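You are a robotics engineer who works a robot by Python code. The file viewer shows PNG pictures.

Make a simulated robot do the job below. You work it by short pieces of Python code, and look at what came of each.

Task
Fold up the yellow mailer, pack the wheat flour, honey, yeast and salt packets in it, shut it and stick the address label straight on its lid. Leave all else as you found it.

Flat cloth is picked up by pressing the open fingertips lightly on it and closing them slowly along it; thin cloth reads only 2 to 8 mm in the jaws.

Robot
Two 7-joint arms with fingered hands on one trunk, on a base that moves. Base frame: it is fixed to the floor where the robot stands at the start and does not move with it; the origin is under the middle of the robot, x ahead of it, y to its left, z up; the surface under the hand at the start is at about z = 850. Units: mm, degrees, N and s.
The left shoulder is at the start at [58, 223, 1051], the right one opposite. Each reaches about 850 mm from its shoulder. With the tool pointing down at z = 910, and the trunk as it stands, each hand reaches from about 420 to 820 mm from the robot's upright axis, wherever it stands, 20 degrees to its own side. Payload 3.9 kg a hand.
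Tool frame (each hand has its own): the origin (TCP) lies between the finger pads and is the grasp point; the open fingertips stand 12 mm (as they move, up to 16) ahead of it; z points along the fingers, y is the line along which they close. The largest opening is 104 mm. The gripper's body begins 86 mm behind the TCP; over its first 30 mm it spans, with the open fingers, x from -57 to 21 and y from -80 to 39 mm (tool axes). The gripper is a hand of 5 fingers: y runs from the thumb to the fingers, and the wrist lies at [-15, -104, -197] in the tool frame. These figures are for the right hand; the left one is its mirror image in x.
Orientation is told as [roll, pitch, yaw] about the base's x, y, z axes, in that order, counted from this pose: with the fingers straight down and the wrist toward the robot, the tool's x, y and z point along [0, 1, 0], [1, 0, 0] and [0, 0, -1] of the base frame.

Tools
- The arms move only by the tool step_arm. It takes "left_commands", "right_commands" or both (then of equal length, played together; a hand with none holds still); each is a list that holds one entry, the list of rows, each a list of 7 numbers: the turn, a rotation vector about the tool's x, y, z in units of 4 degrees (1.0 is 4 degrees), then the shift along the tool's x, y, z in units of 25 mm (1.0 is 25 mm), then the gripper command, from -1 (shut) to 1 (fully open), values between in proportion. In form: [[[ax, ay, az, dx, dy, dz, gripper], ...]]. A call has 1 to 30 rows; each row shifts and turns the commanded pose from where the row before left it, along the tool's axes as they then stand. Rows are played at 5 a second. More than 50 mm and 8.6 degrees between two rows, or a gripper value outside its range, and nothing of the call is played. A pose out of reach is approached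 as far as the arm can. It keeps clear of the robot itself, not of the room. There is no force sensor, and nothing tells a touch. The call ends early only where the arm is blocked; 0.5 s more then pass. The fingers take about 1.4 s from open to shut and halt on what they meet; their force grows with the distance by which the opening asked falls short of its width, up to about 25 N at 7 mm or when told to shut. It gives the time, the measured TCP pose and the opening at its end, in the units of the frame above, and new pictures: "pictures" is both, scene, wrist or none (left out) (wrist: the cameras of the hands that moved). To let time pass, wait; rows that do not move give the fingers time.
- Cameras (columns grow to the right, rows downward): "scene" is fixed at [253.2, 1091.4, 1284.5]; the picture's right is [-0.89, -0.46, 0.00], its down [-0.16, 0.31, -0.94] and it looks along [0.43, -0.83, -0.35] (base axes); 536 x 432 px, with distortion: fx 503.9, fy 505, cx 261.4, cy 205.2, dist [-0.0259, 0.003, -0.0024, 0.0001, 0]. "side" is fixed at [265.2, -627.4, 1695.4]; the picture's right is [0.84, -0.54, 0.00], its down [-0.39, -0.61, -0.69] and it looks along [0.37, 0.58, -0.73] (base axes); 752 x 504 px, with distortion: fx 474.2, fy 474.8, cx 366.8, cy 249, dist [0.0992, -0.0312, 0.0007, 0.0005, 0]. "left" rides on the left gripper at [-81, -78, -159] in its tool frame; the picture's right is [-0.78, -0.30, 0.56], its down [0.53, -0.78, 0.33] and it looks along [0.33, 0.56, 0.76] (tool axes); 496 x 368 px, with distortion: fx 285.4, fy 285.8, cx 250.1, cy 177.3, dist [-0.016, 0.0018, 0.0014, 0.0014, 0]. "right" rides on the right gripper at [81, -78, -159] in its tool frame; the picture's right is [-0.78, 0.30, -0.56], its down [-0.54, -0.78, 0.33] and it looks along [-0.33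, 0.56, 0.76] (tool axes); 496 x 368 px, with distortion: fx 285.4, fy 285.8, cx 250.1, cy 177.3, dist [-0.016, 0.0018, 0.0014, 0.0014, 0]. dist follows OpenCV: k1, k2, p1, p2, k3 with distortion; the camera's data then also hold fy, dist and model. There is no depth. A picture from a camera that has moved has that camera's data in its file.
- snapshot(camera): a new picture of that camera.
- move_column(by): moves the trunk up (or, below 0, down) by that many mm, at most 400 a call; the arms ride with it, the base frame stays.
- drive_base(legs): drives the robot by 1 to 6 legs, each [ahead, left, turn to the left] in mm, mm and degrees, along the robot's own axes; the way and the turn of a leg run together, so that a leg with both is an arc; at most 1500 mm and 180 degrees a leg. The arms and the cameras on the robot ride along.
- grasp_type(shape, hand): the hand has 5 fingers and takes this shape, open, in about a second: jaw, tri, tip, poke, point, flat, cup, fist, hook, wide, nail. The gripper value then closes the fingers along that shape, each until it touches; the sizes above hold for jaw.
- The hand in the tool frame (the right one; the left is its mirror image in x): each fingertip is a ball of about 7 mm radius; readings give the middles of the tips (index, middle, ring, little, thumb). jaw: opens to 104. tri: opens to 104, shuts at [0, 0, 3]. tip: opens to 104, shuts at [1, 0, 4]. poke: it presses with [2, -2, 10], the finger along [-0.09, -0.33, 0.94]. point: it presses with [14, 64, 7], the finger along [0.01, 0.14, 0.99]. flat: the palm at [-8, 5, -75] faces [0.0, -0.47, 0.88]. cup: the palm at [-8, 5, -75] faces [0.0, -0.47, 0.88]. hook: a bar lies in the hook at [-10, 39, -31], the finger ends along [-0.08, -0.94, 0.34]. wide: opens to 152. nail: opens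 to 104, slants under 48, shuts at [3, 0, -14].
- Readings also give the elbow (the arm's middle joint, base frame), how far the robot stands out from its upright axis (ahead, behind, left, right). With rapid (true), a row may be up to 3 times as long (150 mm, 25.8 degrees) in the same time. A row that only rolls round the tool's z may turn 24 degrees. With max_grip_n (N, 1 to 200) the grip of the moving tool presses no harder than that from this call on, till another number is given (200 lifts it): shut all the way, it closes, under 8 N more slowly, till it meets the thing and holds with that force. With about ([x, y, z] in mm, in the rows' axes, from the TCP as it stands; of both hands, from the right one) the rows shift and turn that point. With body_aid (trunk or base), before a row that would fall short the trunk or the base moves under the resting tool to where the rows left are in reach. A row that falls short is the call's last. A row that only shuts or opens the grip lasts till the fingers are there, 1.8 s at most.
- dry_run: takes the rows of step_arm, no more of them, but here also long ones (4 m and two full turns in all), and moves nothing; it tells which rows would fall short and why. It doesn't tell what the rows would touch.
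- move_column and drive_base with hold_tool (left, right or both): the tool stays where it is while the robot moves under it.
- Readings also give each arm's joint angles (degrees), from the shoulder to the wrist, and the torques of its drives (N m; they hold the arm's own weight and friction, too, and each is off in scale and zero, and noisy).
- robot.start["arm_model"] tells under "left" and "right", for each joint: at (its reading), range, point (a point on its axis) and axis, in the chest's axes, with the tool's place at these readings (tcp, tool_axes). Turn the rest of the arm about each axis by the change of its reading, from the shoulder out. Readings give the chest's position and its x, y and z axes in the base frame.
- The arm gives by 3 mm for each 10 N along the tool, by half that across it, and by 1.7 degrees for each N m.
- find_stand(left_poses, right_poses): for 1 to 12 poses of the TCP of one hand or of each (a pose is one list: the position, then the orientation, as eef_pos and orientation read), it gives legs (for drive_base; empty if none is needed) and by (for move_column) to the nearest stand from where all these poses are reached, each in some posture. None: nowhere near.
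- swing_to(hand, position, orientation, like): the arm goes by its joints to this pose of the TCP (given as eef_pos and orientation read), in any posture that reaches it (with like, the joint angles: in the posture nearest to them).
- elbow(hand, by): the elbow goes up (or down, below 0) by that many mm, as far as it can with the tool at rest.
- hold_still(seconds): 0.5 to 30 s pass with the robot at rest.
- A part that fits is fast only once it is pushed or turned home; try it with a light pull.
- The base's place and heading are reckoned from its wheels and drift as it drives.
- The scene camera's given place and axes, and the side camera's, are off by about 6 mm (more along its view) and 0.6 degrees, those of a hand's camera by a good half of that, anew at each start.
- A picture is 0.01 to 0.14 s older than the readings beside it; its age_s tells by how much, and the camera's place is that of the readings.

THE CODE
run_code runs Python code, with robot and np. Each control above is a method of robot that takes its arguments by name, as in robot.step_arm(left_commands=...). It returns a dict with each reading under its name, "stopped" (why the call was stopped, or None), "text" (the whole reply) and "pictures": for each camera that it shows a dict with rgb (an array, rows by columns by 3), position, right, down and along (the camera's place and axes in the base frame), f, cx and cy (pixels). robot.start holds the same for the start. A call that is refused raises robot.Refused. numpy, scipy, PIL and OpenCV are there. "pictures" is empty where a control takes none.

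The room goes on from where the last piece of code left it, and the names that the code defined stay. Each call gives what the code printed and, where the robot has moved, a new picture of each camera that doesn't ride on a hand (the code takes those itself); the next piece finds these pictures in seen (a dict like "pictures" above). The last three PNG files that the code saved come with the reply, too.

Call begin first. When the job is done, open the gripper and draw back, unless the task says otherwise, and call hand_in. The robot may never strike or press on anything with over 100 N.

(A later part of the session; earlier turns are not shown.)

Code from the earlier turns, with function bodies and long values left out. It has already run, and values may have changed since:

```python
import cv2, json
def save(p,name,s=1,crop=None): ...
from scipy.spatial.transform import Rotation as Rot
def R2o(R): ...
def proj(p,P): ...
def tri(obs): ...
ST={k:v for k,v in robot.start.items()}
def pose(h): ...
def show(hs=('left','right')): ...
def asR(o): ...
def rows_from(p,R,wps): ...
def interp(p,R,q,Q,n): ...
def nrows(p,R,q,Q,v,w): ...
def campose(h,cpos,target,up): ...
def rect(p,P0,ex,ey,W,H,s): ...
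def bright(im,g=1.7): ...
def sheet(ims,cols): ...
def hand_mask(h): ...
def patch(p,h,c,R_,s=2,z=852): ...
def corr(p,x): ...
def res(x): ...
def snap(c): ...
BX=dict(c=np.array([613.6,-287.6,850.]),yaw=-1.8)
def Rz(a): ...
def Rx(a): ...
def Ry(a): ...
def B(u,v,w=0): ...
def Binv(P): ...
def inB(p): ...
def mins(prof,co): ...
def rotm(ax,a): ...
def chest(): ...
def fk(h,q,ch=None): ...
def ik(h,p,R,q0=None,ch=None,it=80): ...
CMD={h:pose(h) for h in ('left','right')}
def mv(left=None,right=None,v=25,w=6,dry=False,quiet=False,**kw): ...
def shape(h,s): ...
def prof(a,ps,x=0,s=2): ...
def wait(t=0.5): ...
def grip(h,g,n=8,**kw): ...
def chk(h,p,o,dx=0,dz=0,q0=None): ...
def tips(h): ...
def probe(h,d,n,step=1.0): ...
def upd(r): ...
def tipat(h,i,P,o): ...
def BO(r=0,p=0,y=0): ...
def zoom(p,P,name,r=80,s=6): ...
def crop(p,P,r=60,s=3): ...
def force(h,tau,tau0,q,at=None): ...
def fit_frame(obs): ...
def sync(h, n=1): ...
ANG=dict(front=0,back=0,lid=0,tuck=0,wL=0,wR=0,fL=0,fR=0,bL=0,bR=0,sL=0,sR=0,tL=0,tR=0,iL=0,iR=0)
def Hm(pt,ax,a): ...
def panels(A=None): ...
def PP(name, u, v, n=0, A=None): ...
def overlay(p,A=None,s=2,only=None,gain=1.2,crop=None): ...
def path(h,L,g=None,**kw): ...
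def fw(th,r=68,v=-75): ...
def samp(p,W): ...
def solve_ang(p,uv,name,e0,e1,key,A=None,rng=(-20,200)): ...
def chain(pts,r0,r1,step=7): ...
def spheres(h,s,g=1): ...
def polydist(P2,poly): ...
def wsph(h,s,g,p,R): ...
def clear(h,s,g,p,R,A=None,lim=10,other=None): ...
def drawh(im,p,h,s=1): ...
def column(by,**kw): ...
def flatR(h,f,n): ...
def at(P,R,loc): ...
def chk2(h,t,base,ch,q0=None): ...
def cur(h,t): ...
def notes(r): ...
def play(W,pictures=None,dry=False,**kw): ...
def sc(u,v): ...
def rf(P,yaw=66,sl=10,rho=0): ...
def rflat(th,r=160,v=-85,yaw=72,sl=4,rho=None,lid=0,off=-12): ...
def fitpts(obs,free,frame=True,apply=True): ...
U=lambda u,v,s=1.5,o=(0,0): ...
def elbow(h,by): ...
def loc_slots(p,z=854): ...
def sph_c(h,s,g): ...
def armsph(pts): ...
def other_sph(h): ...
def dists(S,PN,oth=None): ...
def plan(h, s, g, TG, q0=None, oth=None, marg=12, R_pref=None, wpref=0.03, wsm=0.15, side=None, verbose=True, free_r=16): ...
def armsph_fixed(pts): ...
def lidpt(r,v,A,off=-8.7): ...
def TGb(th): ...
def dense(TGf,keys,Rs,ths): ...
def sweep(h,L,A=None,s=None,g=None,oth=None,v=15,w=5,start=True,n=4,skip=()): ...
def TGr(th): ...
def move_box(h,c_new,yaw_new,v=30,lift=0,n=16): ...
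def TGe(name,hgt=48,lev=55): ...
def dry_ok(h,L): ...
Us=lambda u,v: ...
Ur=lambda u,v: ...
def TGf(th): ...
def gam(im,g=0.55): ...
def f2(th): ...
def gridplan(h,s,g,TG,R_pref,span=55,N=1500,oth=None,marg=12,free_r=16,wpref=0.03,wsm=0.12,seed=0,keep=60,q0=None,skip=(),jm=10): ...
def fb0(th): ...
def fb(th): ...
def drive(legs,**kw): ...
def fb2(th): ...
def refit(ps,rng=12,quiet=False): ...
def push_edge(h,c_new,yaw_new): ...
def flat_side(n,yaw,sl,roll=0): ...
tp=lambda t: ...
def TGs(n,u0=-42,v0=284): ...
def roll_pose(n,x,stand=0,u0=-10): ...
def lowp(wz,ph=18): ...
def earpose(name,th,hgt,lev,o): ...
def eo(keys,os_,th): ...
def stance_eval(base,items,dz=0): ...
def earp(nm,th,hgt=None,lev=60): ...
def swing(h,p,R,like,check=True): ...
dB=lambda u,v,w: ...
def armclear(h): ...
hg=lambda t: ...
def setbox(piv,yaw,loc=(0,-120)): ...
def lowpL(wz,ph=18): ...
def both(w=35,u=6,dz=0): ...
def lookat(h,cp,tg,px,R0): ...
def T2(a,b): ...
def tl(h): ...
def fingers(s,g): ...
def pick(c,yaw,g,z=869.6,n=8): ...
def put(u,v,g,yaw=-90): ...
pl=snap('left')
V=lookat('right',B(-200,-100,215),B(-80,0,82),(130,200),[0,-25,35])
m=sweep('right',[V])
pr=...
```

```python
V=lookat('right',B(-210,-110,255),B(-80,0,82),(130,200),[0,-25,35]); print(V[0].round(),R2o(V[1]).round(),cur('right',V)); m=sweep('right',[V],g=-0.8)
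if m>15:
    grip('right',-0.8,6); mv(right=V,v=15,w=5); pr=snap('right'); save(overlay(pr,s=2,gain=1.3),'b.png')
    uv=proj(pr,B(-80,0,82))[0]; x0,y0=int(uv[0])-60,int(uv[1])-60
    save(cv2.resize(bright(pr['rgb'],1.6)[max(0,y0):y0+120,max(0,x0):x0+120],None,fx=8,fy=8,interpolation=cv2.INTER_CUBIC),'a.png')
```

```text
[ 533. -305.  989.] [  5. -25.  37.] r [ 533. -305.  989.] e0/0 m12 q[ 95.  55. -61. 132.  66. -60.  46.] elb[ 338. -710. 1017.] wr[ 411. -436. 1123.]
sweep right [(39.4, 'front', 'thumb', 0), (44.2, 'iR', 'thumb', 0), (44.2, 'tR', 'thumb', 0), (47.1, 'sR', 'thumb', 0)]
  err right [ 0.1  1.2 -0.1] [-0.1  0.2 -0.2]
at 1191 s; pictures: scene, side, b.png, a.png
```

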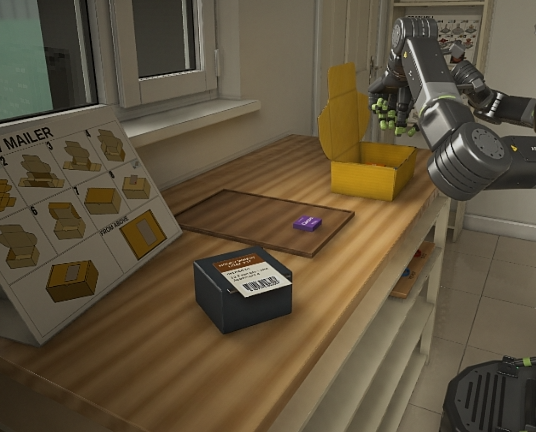

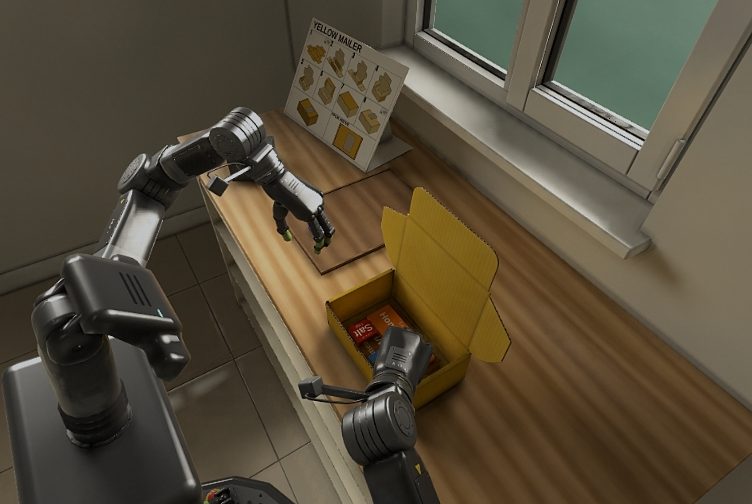

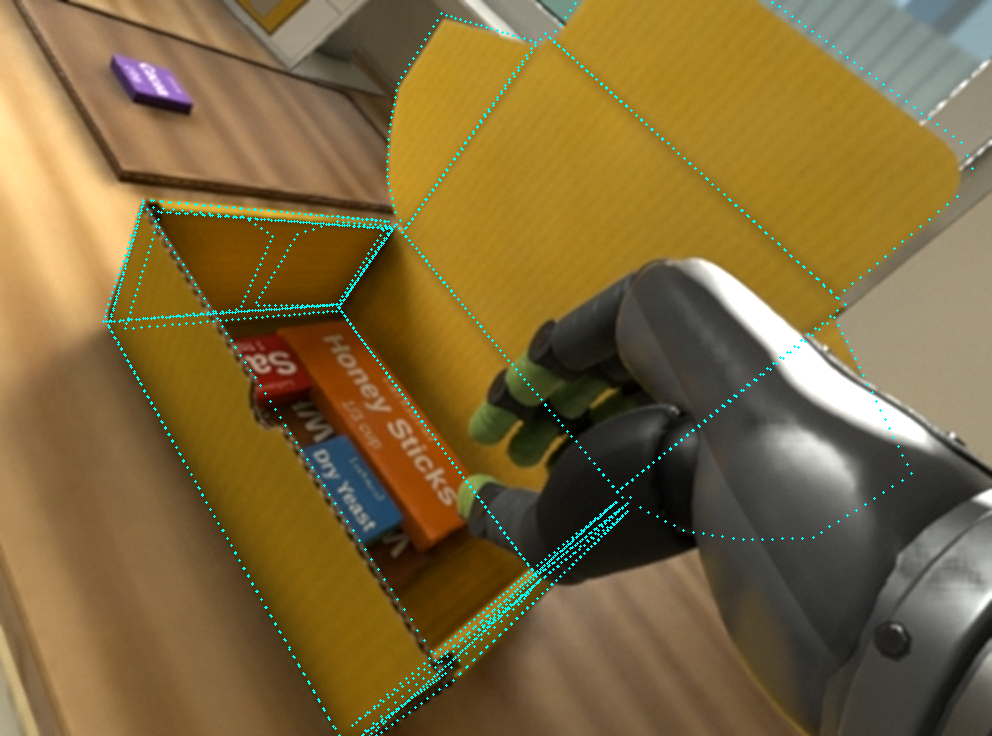

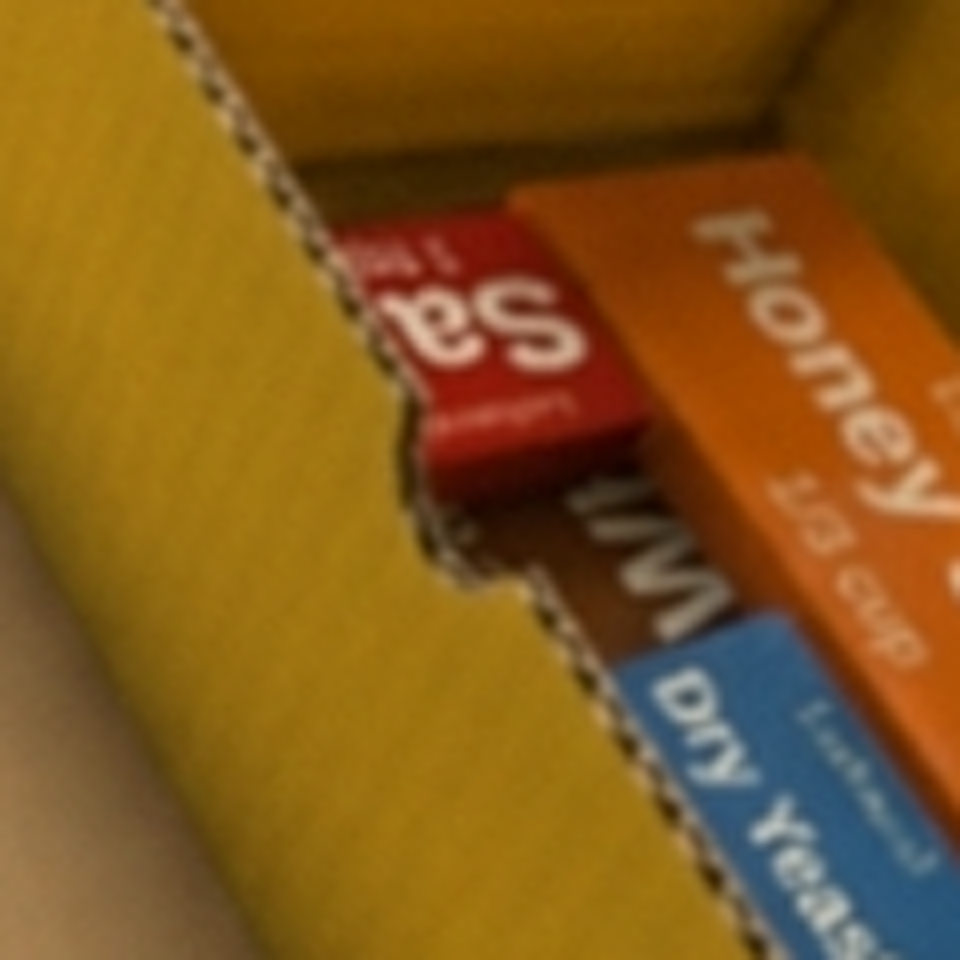

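```python
pl=snap('left'); save(overlay(pl,s=2,gain=1.2),'c.png')
def lidA(phi,back=None):
    back=float(np.interp(phi,[-5,10],[86,89.5])) if back is None else back
    return {'back':back,'lid':phi+90-back}
def handR(n,phi,a,b):
    sv=1 if n=='L' else -1; f=np.radians(phi); a_=np.radians(a)
    er=np.array([-np.sin(f),0,np.cos(f)]); ed=np.array([-np.cos(f),0,-np.sin(f)]); eo_=np.array([0,sv,0.])
    z=np.cos(a_)*ed-np.sin(a_)*eo_; y=-np.sin(a_)*ed-np.cos(a_)*eo_
    R=np.array([np.cross(y,z),y,z]).T
    R=Rot.from_rotvec(ed*b*(1 if n=='L' else -1)*-1,degrees=True).as_matrix()@R
    return Rz(BX['yaw'])@R
def thumb_loc(g): return np.array([0,-8-52*(g+1)/2,2.6])
def wing_pose(n,th,r,d,phi,a=60,b=15,g=0.4,stand=0,phiR=None):
    sv=1 if n=='L' else -1; A={**lidA(phi),'w'+n:th}
    P=PP('w'+n,161.5+r,sv*(111.5+d),-8.7-stand,A); R=handR(n,phi if phiR is None else phiR,a,b)
    return P-R@thumb_loc(g),R,g,A
for a,b in ((60,0),(60,20),(70,20),(70,35)):
    print('a,b',a,b,'z',handR('R',0,a,b)[:,2].round(2))
    for th,phi in ((0,-5),(35,12),(65,5),(95,-5)):
        p,R,g,A=wing_pose('R',th,52,52,phi,a,b,0.5,phiR=0)
        print(' ',th,chk2('right',(p,R),ST['robot x, y, heading'],chest(),[80,40,-50,80,100,-70,-30]),clear('right','jaw',g,p,R,A,12))
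```

```text
a,b 60 0 z [-0.49  0.87  0.  ]
  0 r [ 731. -369.  986.] e0/0 m22 q[ 83.  15.  -9.  27. 104. -93.   9.] elb[ 441. -536.  945.] wr[ 738. -593.  971.] [(0.2, 'wR', 'thumb')]
  35 r [ 680. -365.  981.] e0/0 m29 q[ 67.  21. -11.  58. 111. -86.  22.] elb[ 400. -566.  871.] wr[ 686. -588.  967.] [(0.3, 'wR', 'thumb')]
  65 r [ 667. -347.  983.] e0/0 m32 q[ 64.  21. -11.  64. 110. -83.  25.] elb[ 391. -564.  857.] wr[ 673. -570.  968.] [(0.3, 'wR', 'thumb')]
  95 r [ 670. -321.  991.] e0/0 m34 q[ 65.  18. -13.  65. 109. -81.  27.] elb[ 398. -552.  859.] wr[ 677. -544.  977.] [(0.3, 'wR', 'thumb')]
a,b 60 20 z [-0.5   0.82 -0.3 ]
  0 r [ 731. -371.  979.] e0/0 m24 q[ 89.  20. -29.  31. 103. -91.  13.] elb[ 442. -556.  980.] wr[ 738. -586. 1041.] [(0.2, 'wR', 'thumb')]
  35 r [ 680. -366.  974.] e0/0 m30 q[ 77.  29. -30.  60. 109. -85.  26.] elb[ 406. -604.  924.] wr[ 686. -581. 1037.] [(0.3, 'wR', 'thumb')]
  65 r [ 667. -348.  976.] e0/0 m33 q[ 75.  30. -30.  66. 109. -82.  30.] elb[ 401. -607.  914.] wr[ 673. -563. 1038.] [(0.3, 'wR', 'thumb')]
  95 r [ 670. -323.  984.] e0/0 m34 q[ 76.  27. -31.  67. 107. -81.  32.] elb[ 409. -594.  917.] wr[ 677. -537. 1047.] [(0.3, 'wR', 'thumb')]
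a,b 70 20 z [-0.34  0.89 -0.32]
  0 r [ 734. -378.  981.] e0/0 m35 q[ 80.  26. -26.  52. 101. -80.  23.] elb[ 418. -590.  937.] wr[ 702. -591. 1043.] [(0.1, 'wR', 'thumb')]
  35 r [ 683. -373.  977.] e0/0 m39 q[ 71.  33. -25.  72. 103. -76.  33.] elb[ 383. -624.  901.] wr[ 651. -586. 1038.] [(0.3, 'wR', 'thumb')]
  65 r [ 670. -355.  979.] e0/0 m42 q[ 69.  34. -26.  78. 103. -73.  36.] elb[ 378. -626.  894.] wr[ 638. -568. 1040.] [(0.3, 'wR', 'thumb')]
  95 r [ 673. -330.  987.] e0/0 m43 q[ 71.  31. -28.  78. 101. -72.  39.] elb[ 388. -616.  899.] wr[ 641. -542. 1048.] [(0.3, 'wR', 'thumb')]
a,b 70 35 z [-0.34  0.77 -0.54]
  0 r [ 734. -380.  978.] e0/0 m35 q[ 89.  30. -42.  53. 100. -80.  26.] elb[ 422. -603.  981.] wr[ 702. -569. 1093.] [(0.1, 'wR', 'thumb')]
  35 r [ 683. -375.  974.] e0/0 m39 q[ 82.  38. -42.  73. 102. -76.  35.] elb[ 390. -645.  956.] wr[ 651. -564. 1088.] [(0.3, 'wR', 'thumb')]
  65 r [ 670. -357.  975.] e0/0 m41 q[ 82.  39. -43.  78. 102. -74.  40.] elb[ 387. -648.  953.] wr[ 638. -547. 1090.] [(0.3, 'wR', 'thumb')]
  95 r [ 673. -331.  984.] e0/0 m42 q[ 84.  36. -45.  78. 100. -73.  42.] elb[ 398. -635.  958.] wr[ 641. -521. 1098.] [(0.3, 'wR', 'thumb')]
at 1191 s; pictures: c.png
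```

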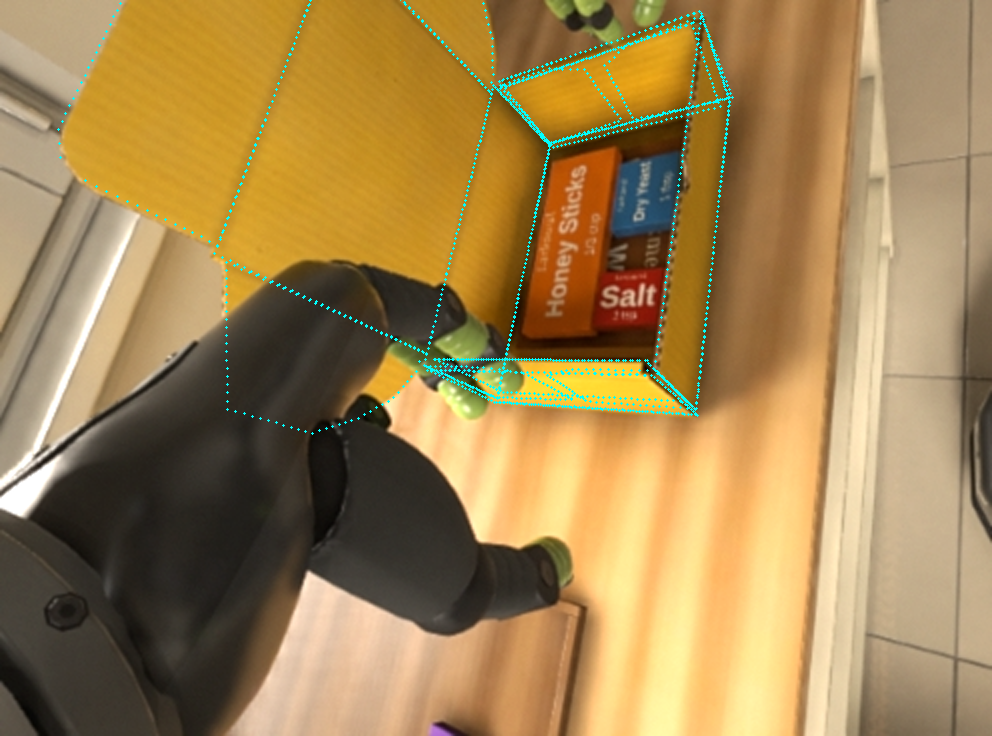

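```python
shape('left','jaw')
def hold_on(h):
    sv=1 if h=='left' else -1; R=BO(0,0,-sv*45); L=[(B(0,sv*20,130),R),(B(8,sv*5,55),R)]
    m=sweep(h,L,g=-0.6); assert m>10
    grip(h,-0.6,4); mv(**{h:L[0]},v=20,w=5,quiet=True); mv(**{h:L[1]},v=12,quiet=True); mv(**{h:(B(8,sv*5,35),)},v=3)
def wp(n,th,stand=0,r=54,d=52): 
    return wing_pose(n,th,r,d,np.interp(th,[0,20,45,65,90],[-5,8,8,3,-4]),68,28,0.5,stand,phiR=0)
p,R,g,A=wp('R',0,12)
LR=[(B(-30,-300,190),BO(0,-20,70)),(p+dB(0,-75,25),R),(p,R)]
m=sweep('right',LR,g=0.5); assert m>8
mv(right=(*LR[0],0.5),v=20,w=5,quiet=True)
hold_on('left')
mv(right=LR[1],v=20,w=5,quiet=True); mv(right=LR[2],v=10); show(); armclear('right')
pr=snap('right'); save(overlay(pr,s=2,gain=1.2),'b.png'); pl=snap('left'); save(overlay(pl,s=2,gain=1.3),'c.png')
```

```text
sweep right [(20.2, 'wR', 'thumb', 2), (27.4, 'front', 'thumb', 0), (28.5, 'sR', 'thumb', 0), (29.3, 'tR', 'thumb', 0)]
sweep left [(20.4, 'lid', 'little', 1), (21.3, 'back', 'little', 1), (41.0, 'base', 'middle', 1), (43.8, 'obst3', 'middle', 1)]
  err left [-1.6 -1.8 12.6] [-0.1  0.1 -0.4]
  err right [-0.8 -0.7 -1. ] [-0.  -0.1  0.1]
left [598.5, -223.4, 899.4] [-0.3, -0.2, -45.3] w 20.0 J [100.7, 29.7, -76.5, 103.0, 74.8, -69.8, 29.5] elb [436.0, 138.7, 1030.5]
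right [744.6, -378.1, 979.0] [63.7, 10.0, 19.4] w 78.6 J [94.9, 31.4, -59.7, 44.5, 122.8, -74.6, 17.2] elb [424.5, -605.2, 1000.6]
t 1210.8 stopped None
arm [(98, 'obst3'), (132, 'wR'), (204, 'lid')]
at 1211 s; pictures: scene, side, b.png, c.png
```

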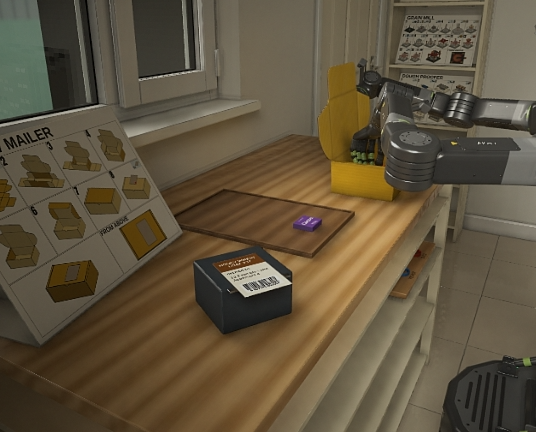

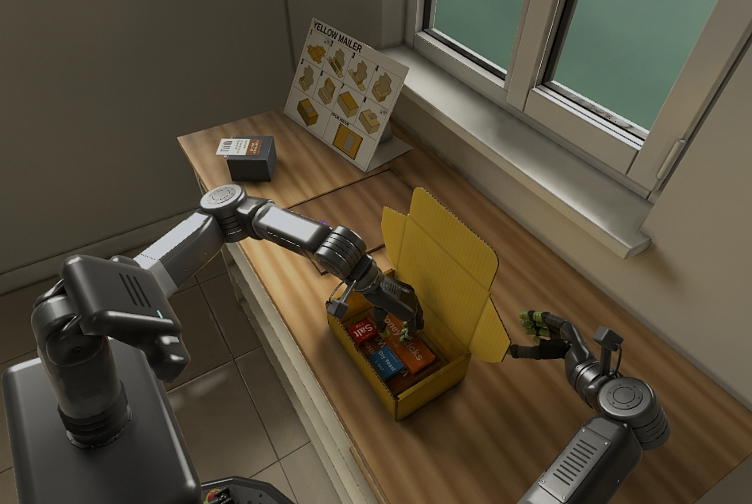

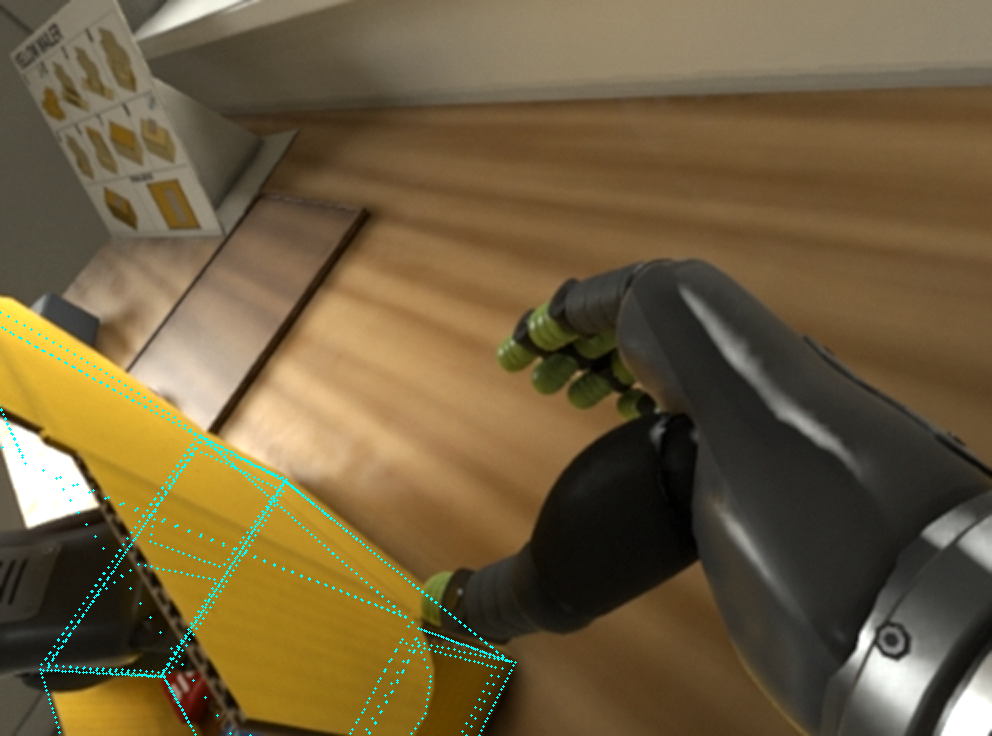

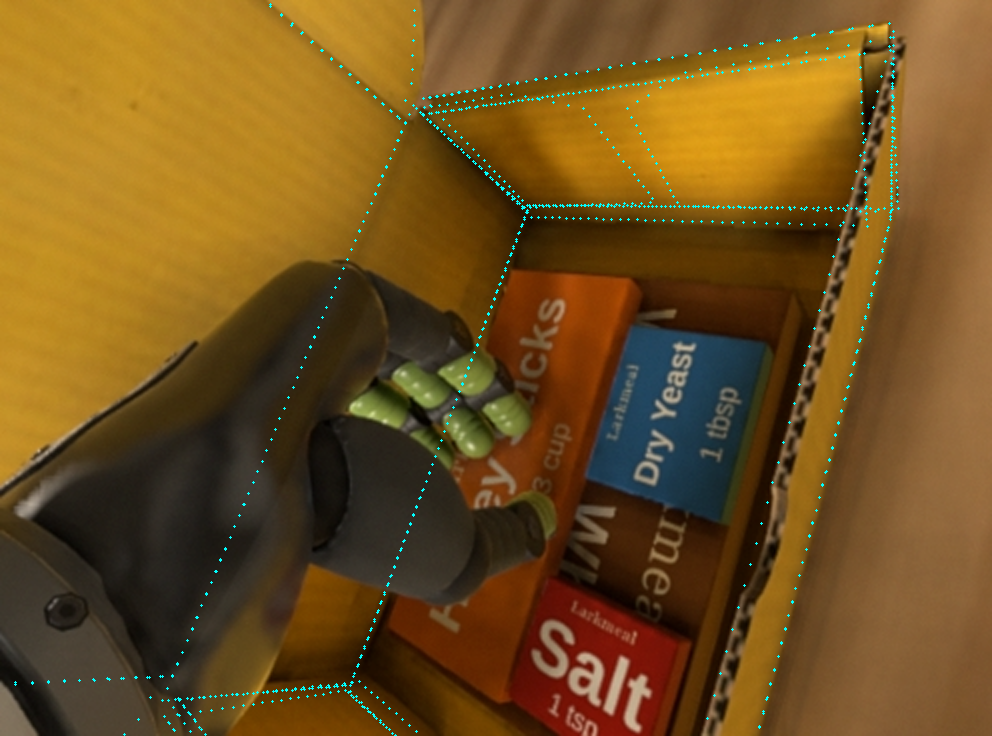

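```python
mv(left=(B(8,5,37.5),),v=2,quiet=True)
W=[wp('R',0,s)[:3] for s in (8,4,0)]+[wp('R',t)[:3] for t in np.arange(3,52,3)]
play({'right':W}); wait(); A=wp('R',51)[3]
pr=snap('right'); save(overlay(pr,A,s=2,gain=1.2),'b.png'); pl=snap('left'); save(overlay(pl,A,s=2,gain=1.3),'c.png'); ps=snap('side'); save(overlay(ps,A,s=3,crop=(290,170,620,440)),'a.png')
```

```text
at 1217 s; pictures: scene, side, b.png, c.png, a.png
```

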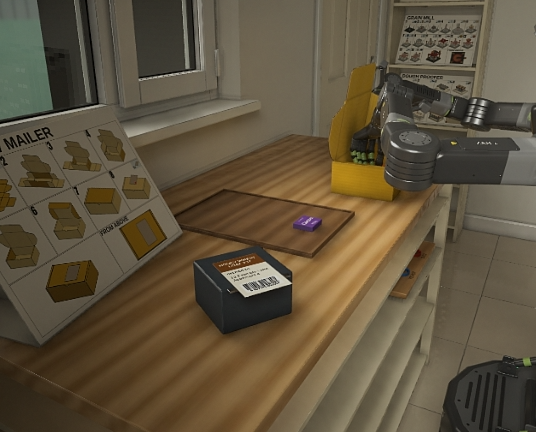

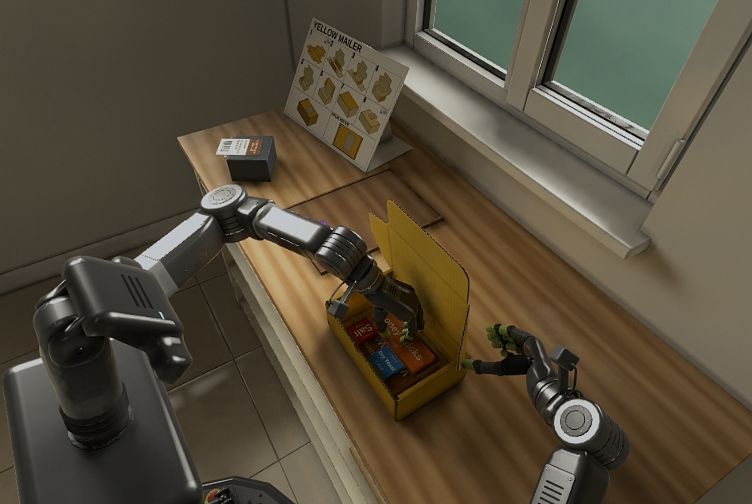

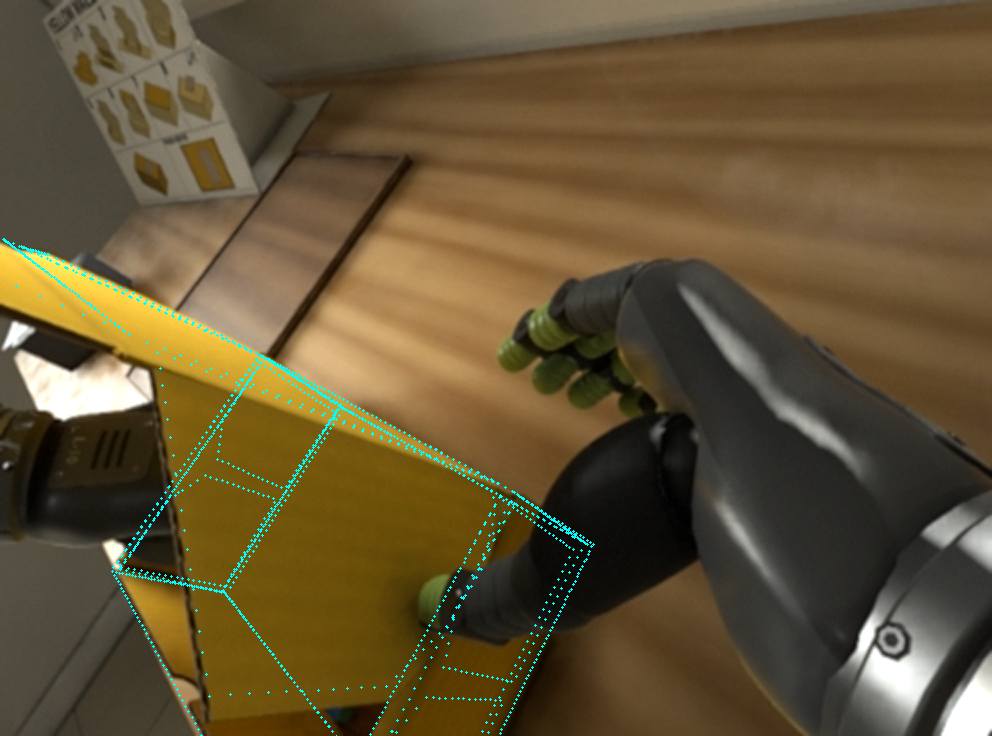

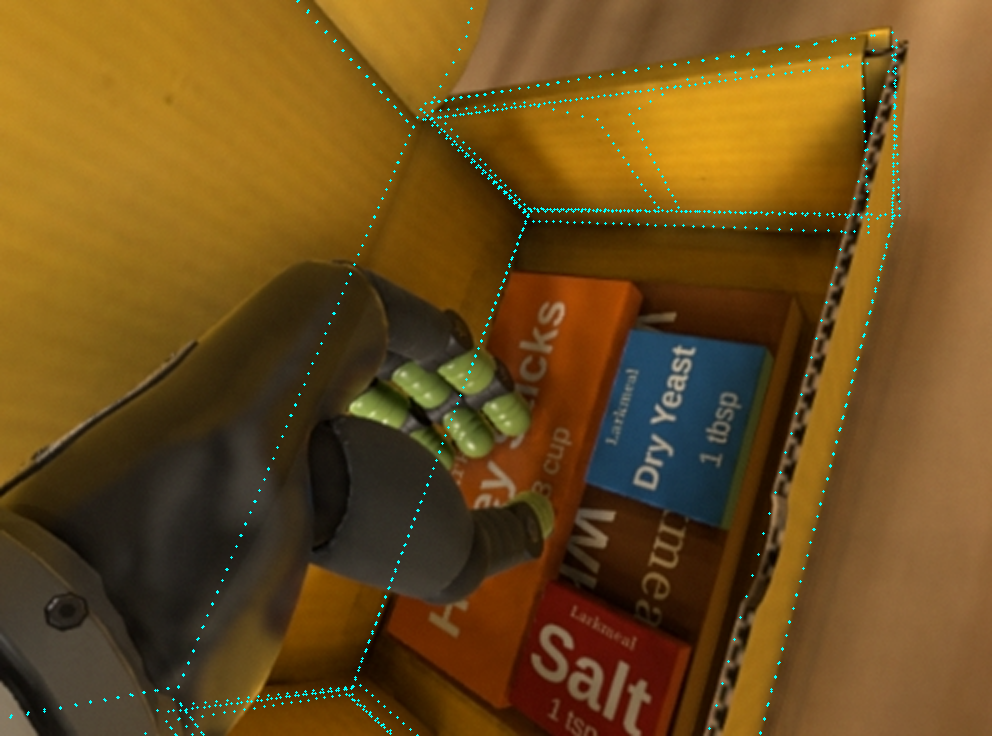

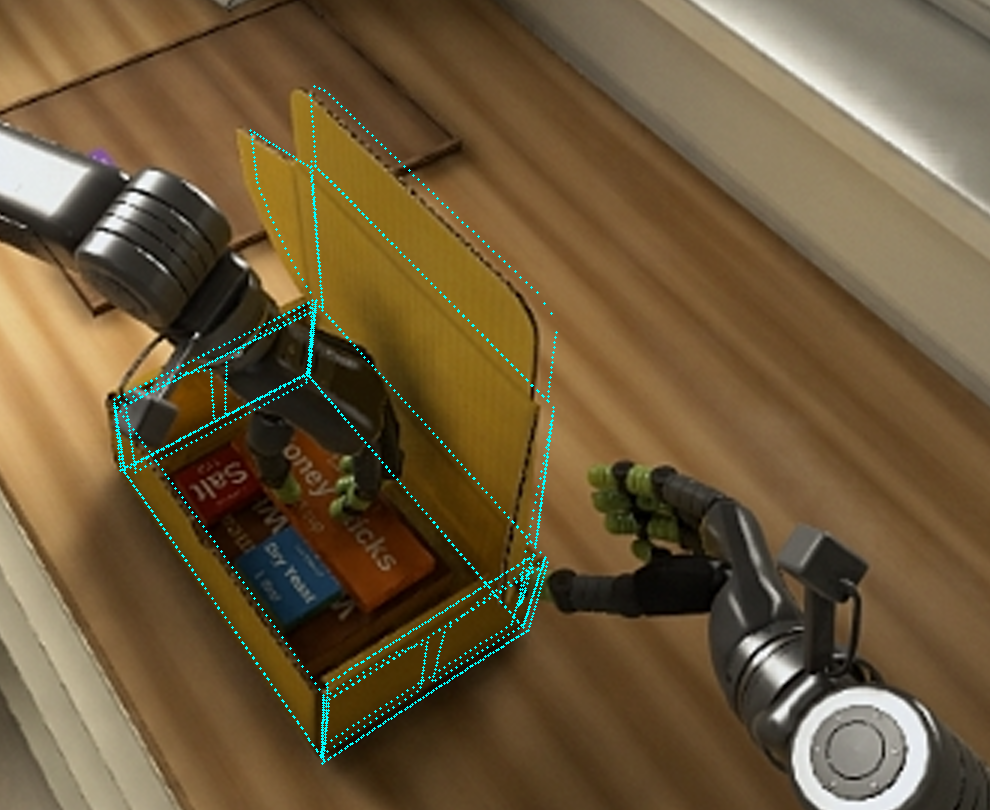

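```python
play({'right':[wp('R',t)[:3] for t in np.arange(54,97,3)]}); wait(); A=wp('R',96)[3]
pr=snap('right'); save(overlay(pr,A,s=2,gain=1.2),'b.png'); ps=snap('side'); a=overlay(ps,A,s=3,crop=(350,170,560,440)); pl=snap('left'); save(overlay(pl,A,s=2,gain=1.3),'c.png')
play({'right':[wing_pose('R',t,54,52,-4,68,28,0.5,0,phiR=0)[:3] for t in np.arange(90,39,-6)]}); wait(1)
ps=snap('side'); A={**lidA(-5),'wR':60}; save(np.hstack([a,overlay(ps,A,s=3,crop=(350,170,560,440))]),'a.png')
```

```text
at 1225 s; pictures: scene, side, b.png, c.png, a.png
```

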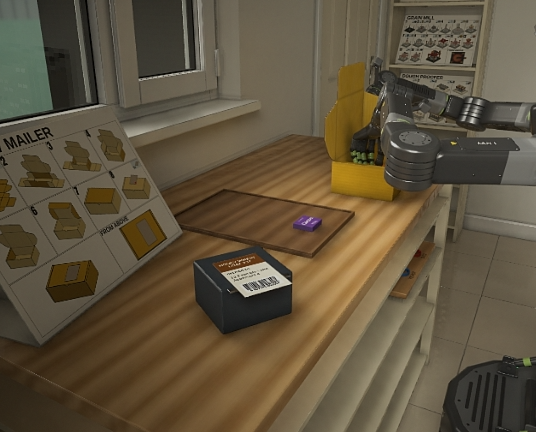

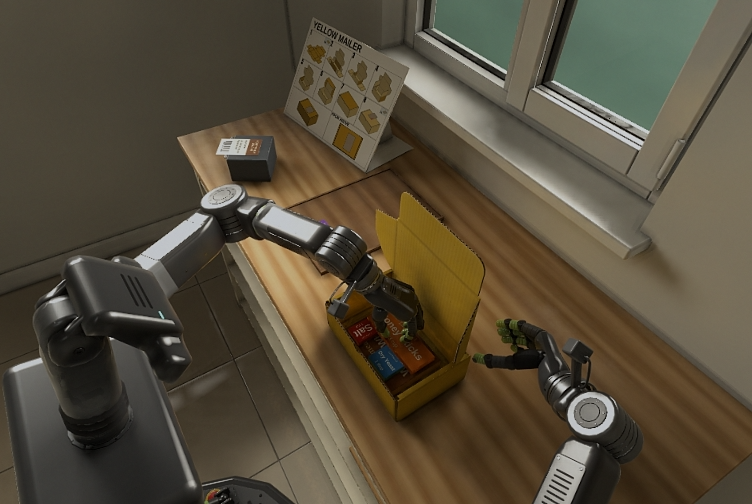

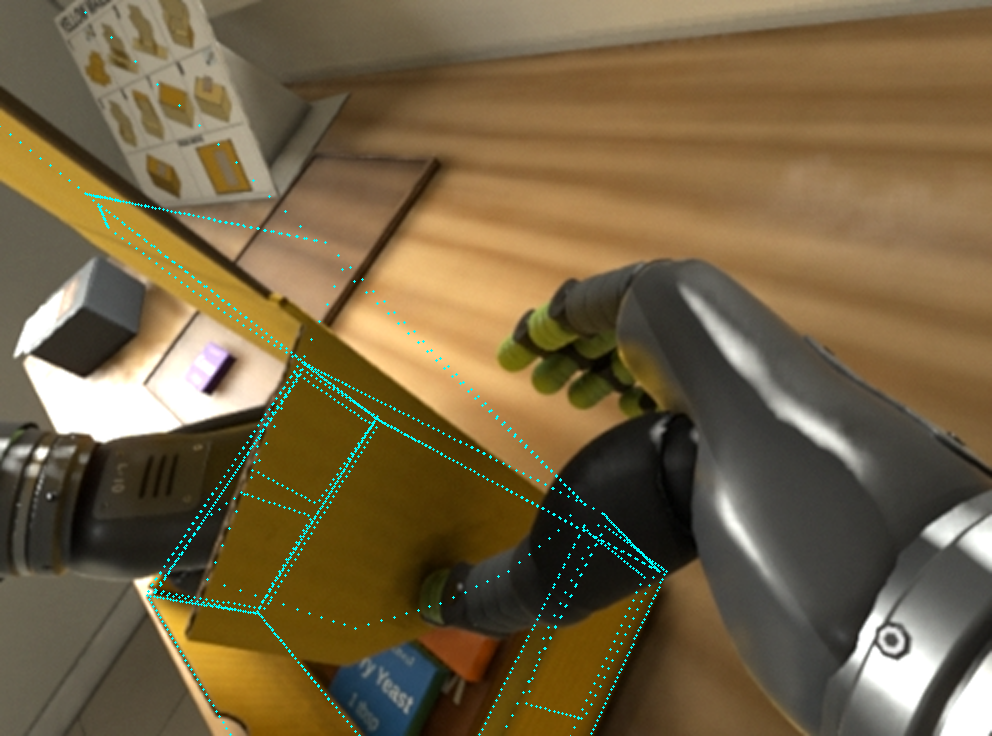

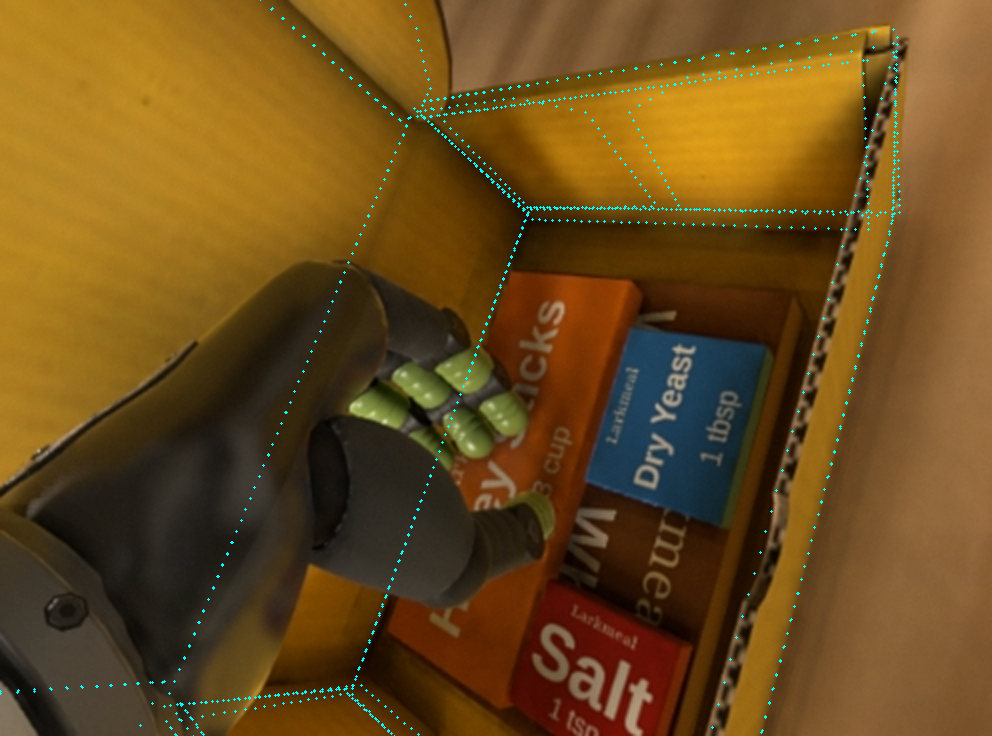

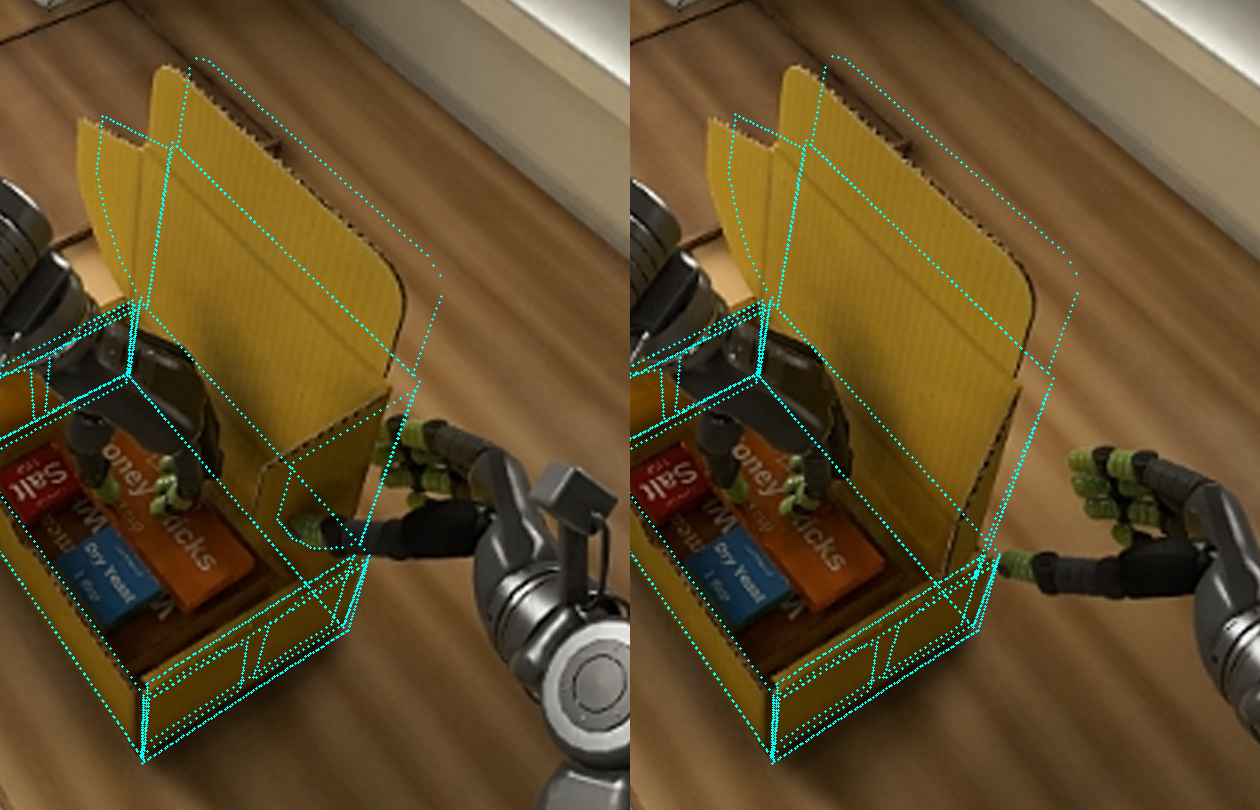

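```python
ANG.update(wR=60,back=87,lid=4.5)
mv(right=(CMD['right'][0]+dB(0,-70,30),),v=15,quiet=True)
mv(left=(B(8,5,60),),v=5,quiet=True); mv(left=(B(-10,20,135),),v=15,quiet=True)
LL=[(B(-40,150,170),BO(0,-10,-55)),(B(-30,300,190),BO(0,-20,-70))]
sweep('left',LL); mv(left=LL[0],v=20,quiet=True); mv(left=(*LL[1],0.5),v=20,quiet=True)
LR=[(B(-30,-300,190),BO(0,-20,70)),(B(-60,-150,170),BO(0,-10,55))]
m=sweep('right',LR); assert m>15
mv(right=LR[0],v=20,w=6,quiet=True); mv(right=(*LR[1],-0.6),v=20,quiet=True)
pr=snap('right'); save(overlay(pr,s=2,gain=1.2),'b.png'); pl=snap('left'); save(overlay(pl,s=2,gain=1.2),'c.png')
```

```text
sweep left [(35.9, 'lid', 'palm', 0), (37.6, 'tuck', 'palm', 0), (50.3, 'wL', 'palm', 0), (58.3, 'iL', 'thumb', 0)]
sweep right [(7.5, 'wR', 'little', 1), (77.8, 'lid', 'little', 1), (82.2, 'tR', 'middle', 1), (82.3, 'iR', 'middle', 1)]
Traceback (most recent call last):
  File "code163", line 7, in <module>
    m=sweep('right',LR); assert m>15
                                ^^^^
AssertionError
at 1235 s; pictures: scene, side
```

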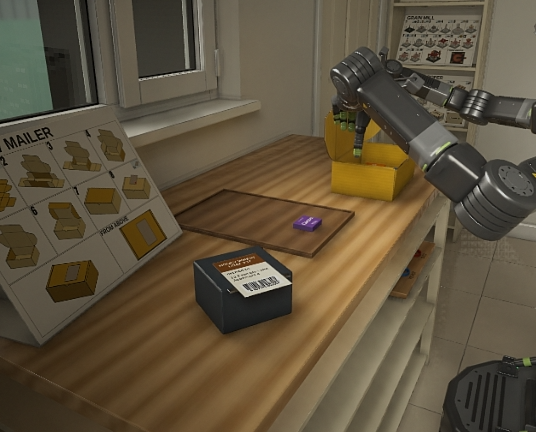

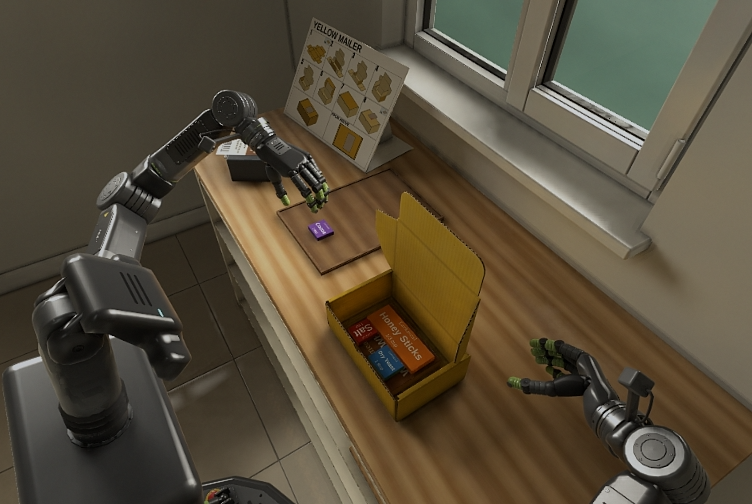

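```python
LR=[(B(-70,-300,190),BO(0,-20,70)),(B(-90,-150,170),BO(0,-10,55))]
m=sweep('right',LR); assert m>15
mv(right=LR[0],v=20,w=6,quiet=True); mv(right=(*LR[1],-0.6),v=20,quiet=True)
pr=snap('right'); save(overlay(pr,s=2,gain=1.2),'b.png'); pl=snap('left'); save(overlay(pl,s=2,gain=1.2),'c.png')
```

```text
sweep right [(37.9, 'wR', 'little', 1), (82.2, 'tR', 'middle', 1), (82.3, 'iR', 'middle', 1), (82.4, 'sR', 'middle', 1)]
at 1241 s; pictures: scene, side, b.png, c.png
```

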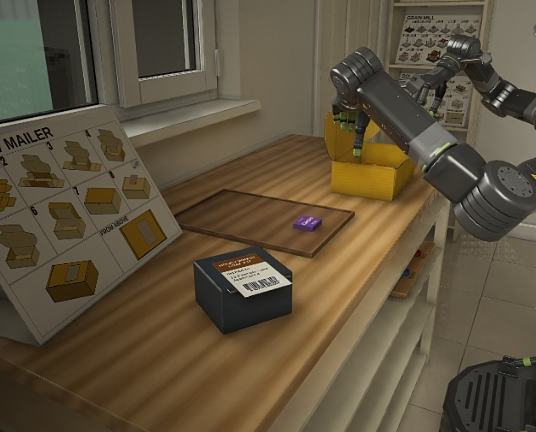

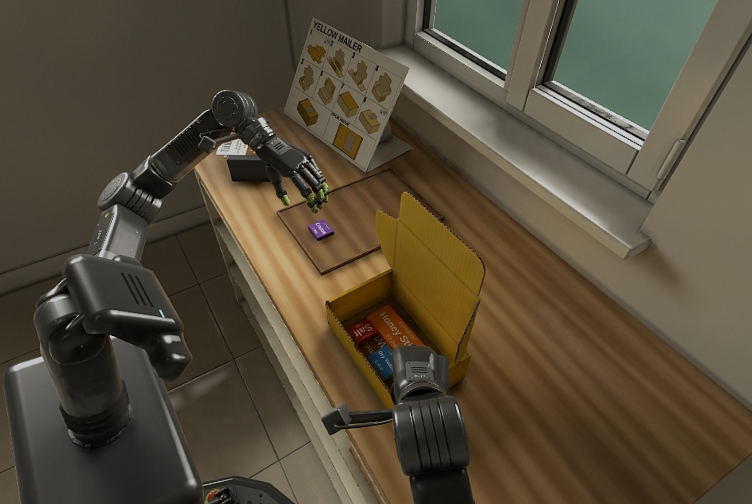

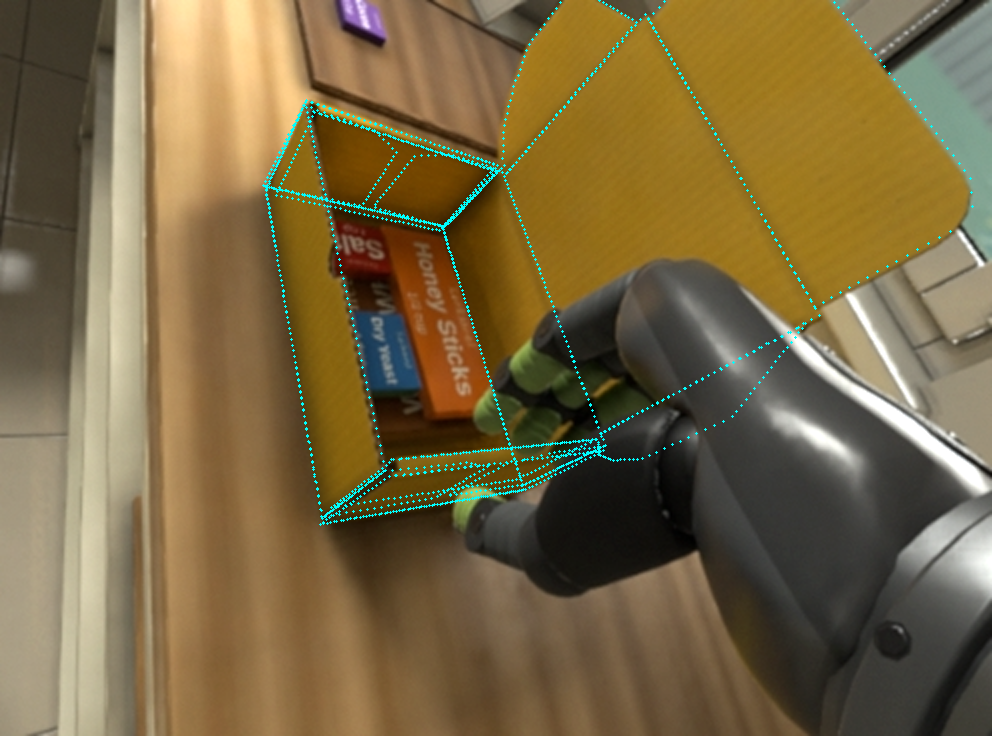

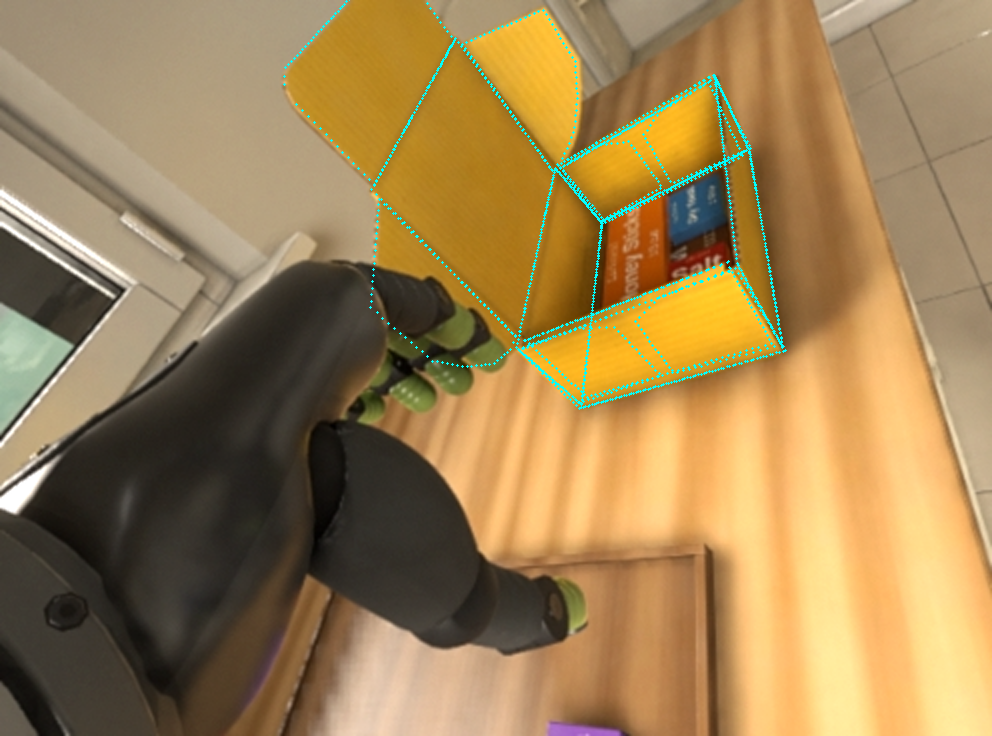

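```python
def hold_on(h):
    sv=1 if h=='left' else -1; R=BO(0,0,-sv*45); L=[(B(-30,sv*30,135),R),(B(0,sv*10,110),R),(B(8,sv*5,55),R)]
    m=sweep(h,L,g=-0.6); assert m>10
    mv(**{h:(*L[0],-0.6)},v=20,w=5,quiet=True); mv(**{h:L[1]},v=15,quiet=True); mv(**{h:L[2]},v=12,quiet=True); mv(**{h:(B(8,sv*5,38),)},v=3)
hold_on('right')
def wp(n,th,stand=0,r=54,d=52): 
    return wing_pose(n,th,r,d,np.interp(th,[0,20,45,65,90],[1,10,11,7,3]),68,28,0.5,stand,phiR=0)
p,R,g,A=wp('L',0,12)
LL=[(p+dB(0,75,25),R),(p,R)]
m=sweep('left',LL,g=0.5); assert m>8
mv(left=LL[0],v=20,w=5,quiet=True); mv(left=LL[1],v=10); armclear('left')
W=[wp('L',0,s)[:3] for s in (8,4,0)]+[wp('L',t)[:3] for t in np.arange(3,52,3)]
play({'left':W}); wait(); A=wp('L',51)[3]
pl=snap('left'); save(overlay(pl,A,s=2,gain=1.1),'c.png'); ps=snap('side'); save(overlay(ps,A,s=3,crop=(290,150,620,440)),'a.png')
```

```text
sweep right [(16.5, 'lid', 'palm', 2), (19.9, 'back', 'little', 2), (38.7, 'wR', 'little', 0), (41.0, 'base', 'middle', 2)]
  err right [0.1 2.2 8.8] [ 0.3 -0.1  0. ]
sweep left [(12.0, 'wL', 'thumb', 1), (47.5, 'lid', 'thumb', 1), (63.2, 'sL', 'thumb', 1), (63.9, 'back', 'thumb', 1)]
  err left [-0.1  1.2 -0. ] [0.  0.2 0.2]
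arm [(103, 'obst3'), (118, 'obst0'), (127, 'wL')]
at 1259 s; pictures: scene, side, c.png, a.png
```

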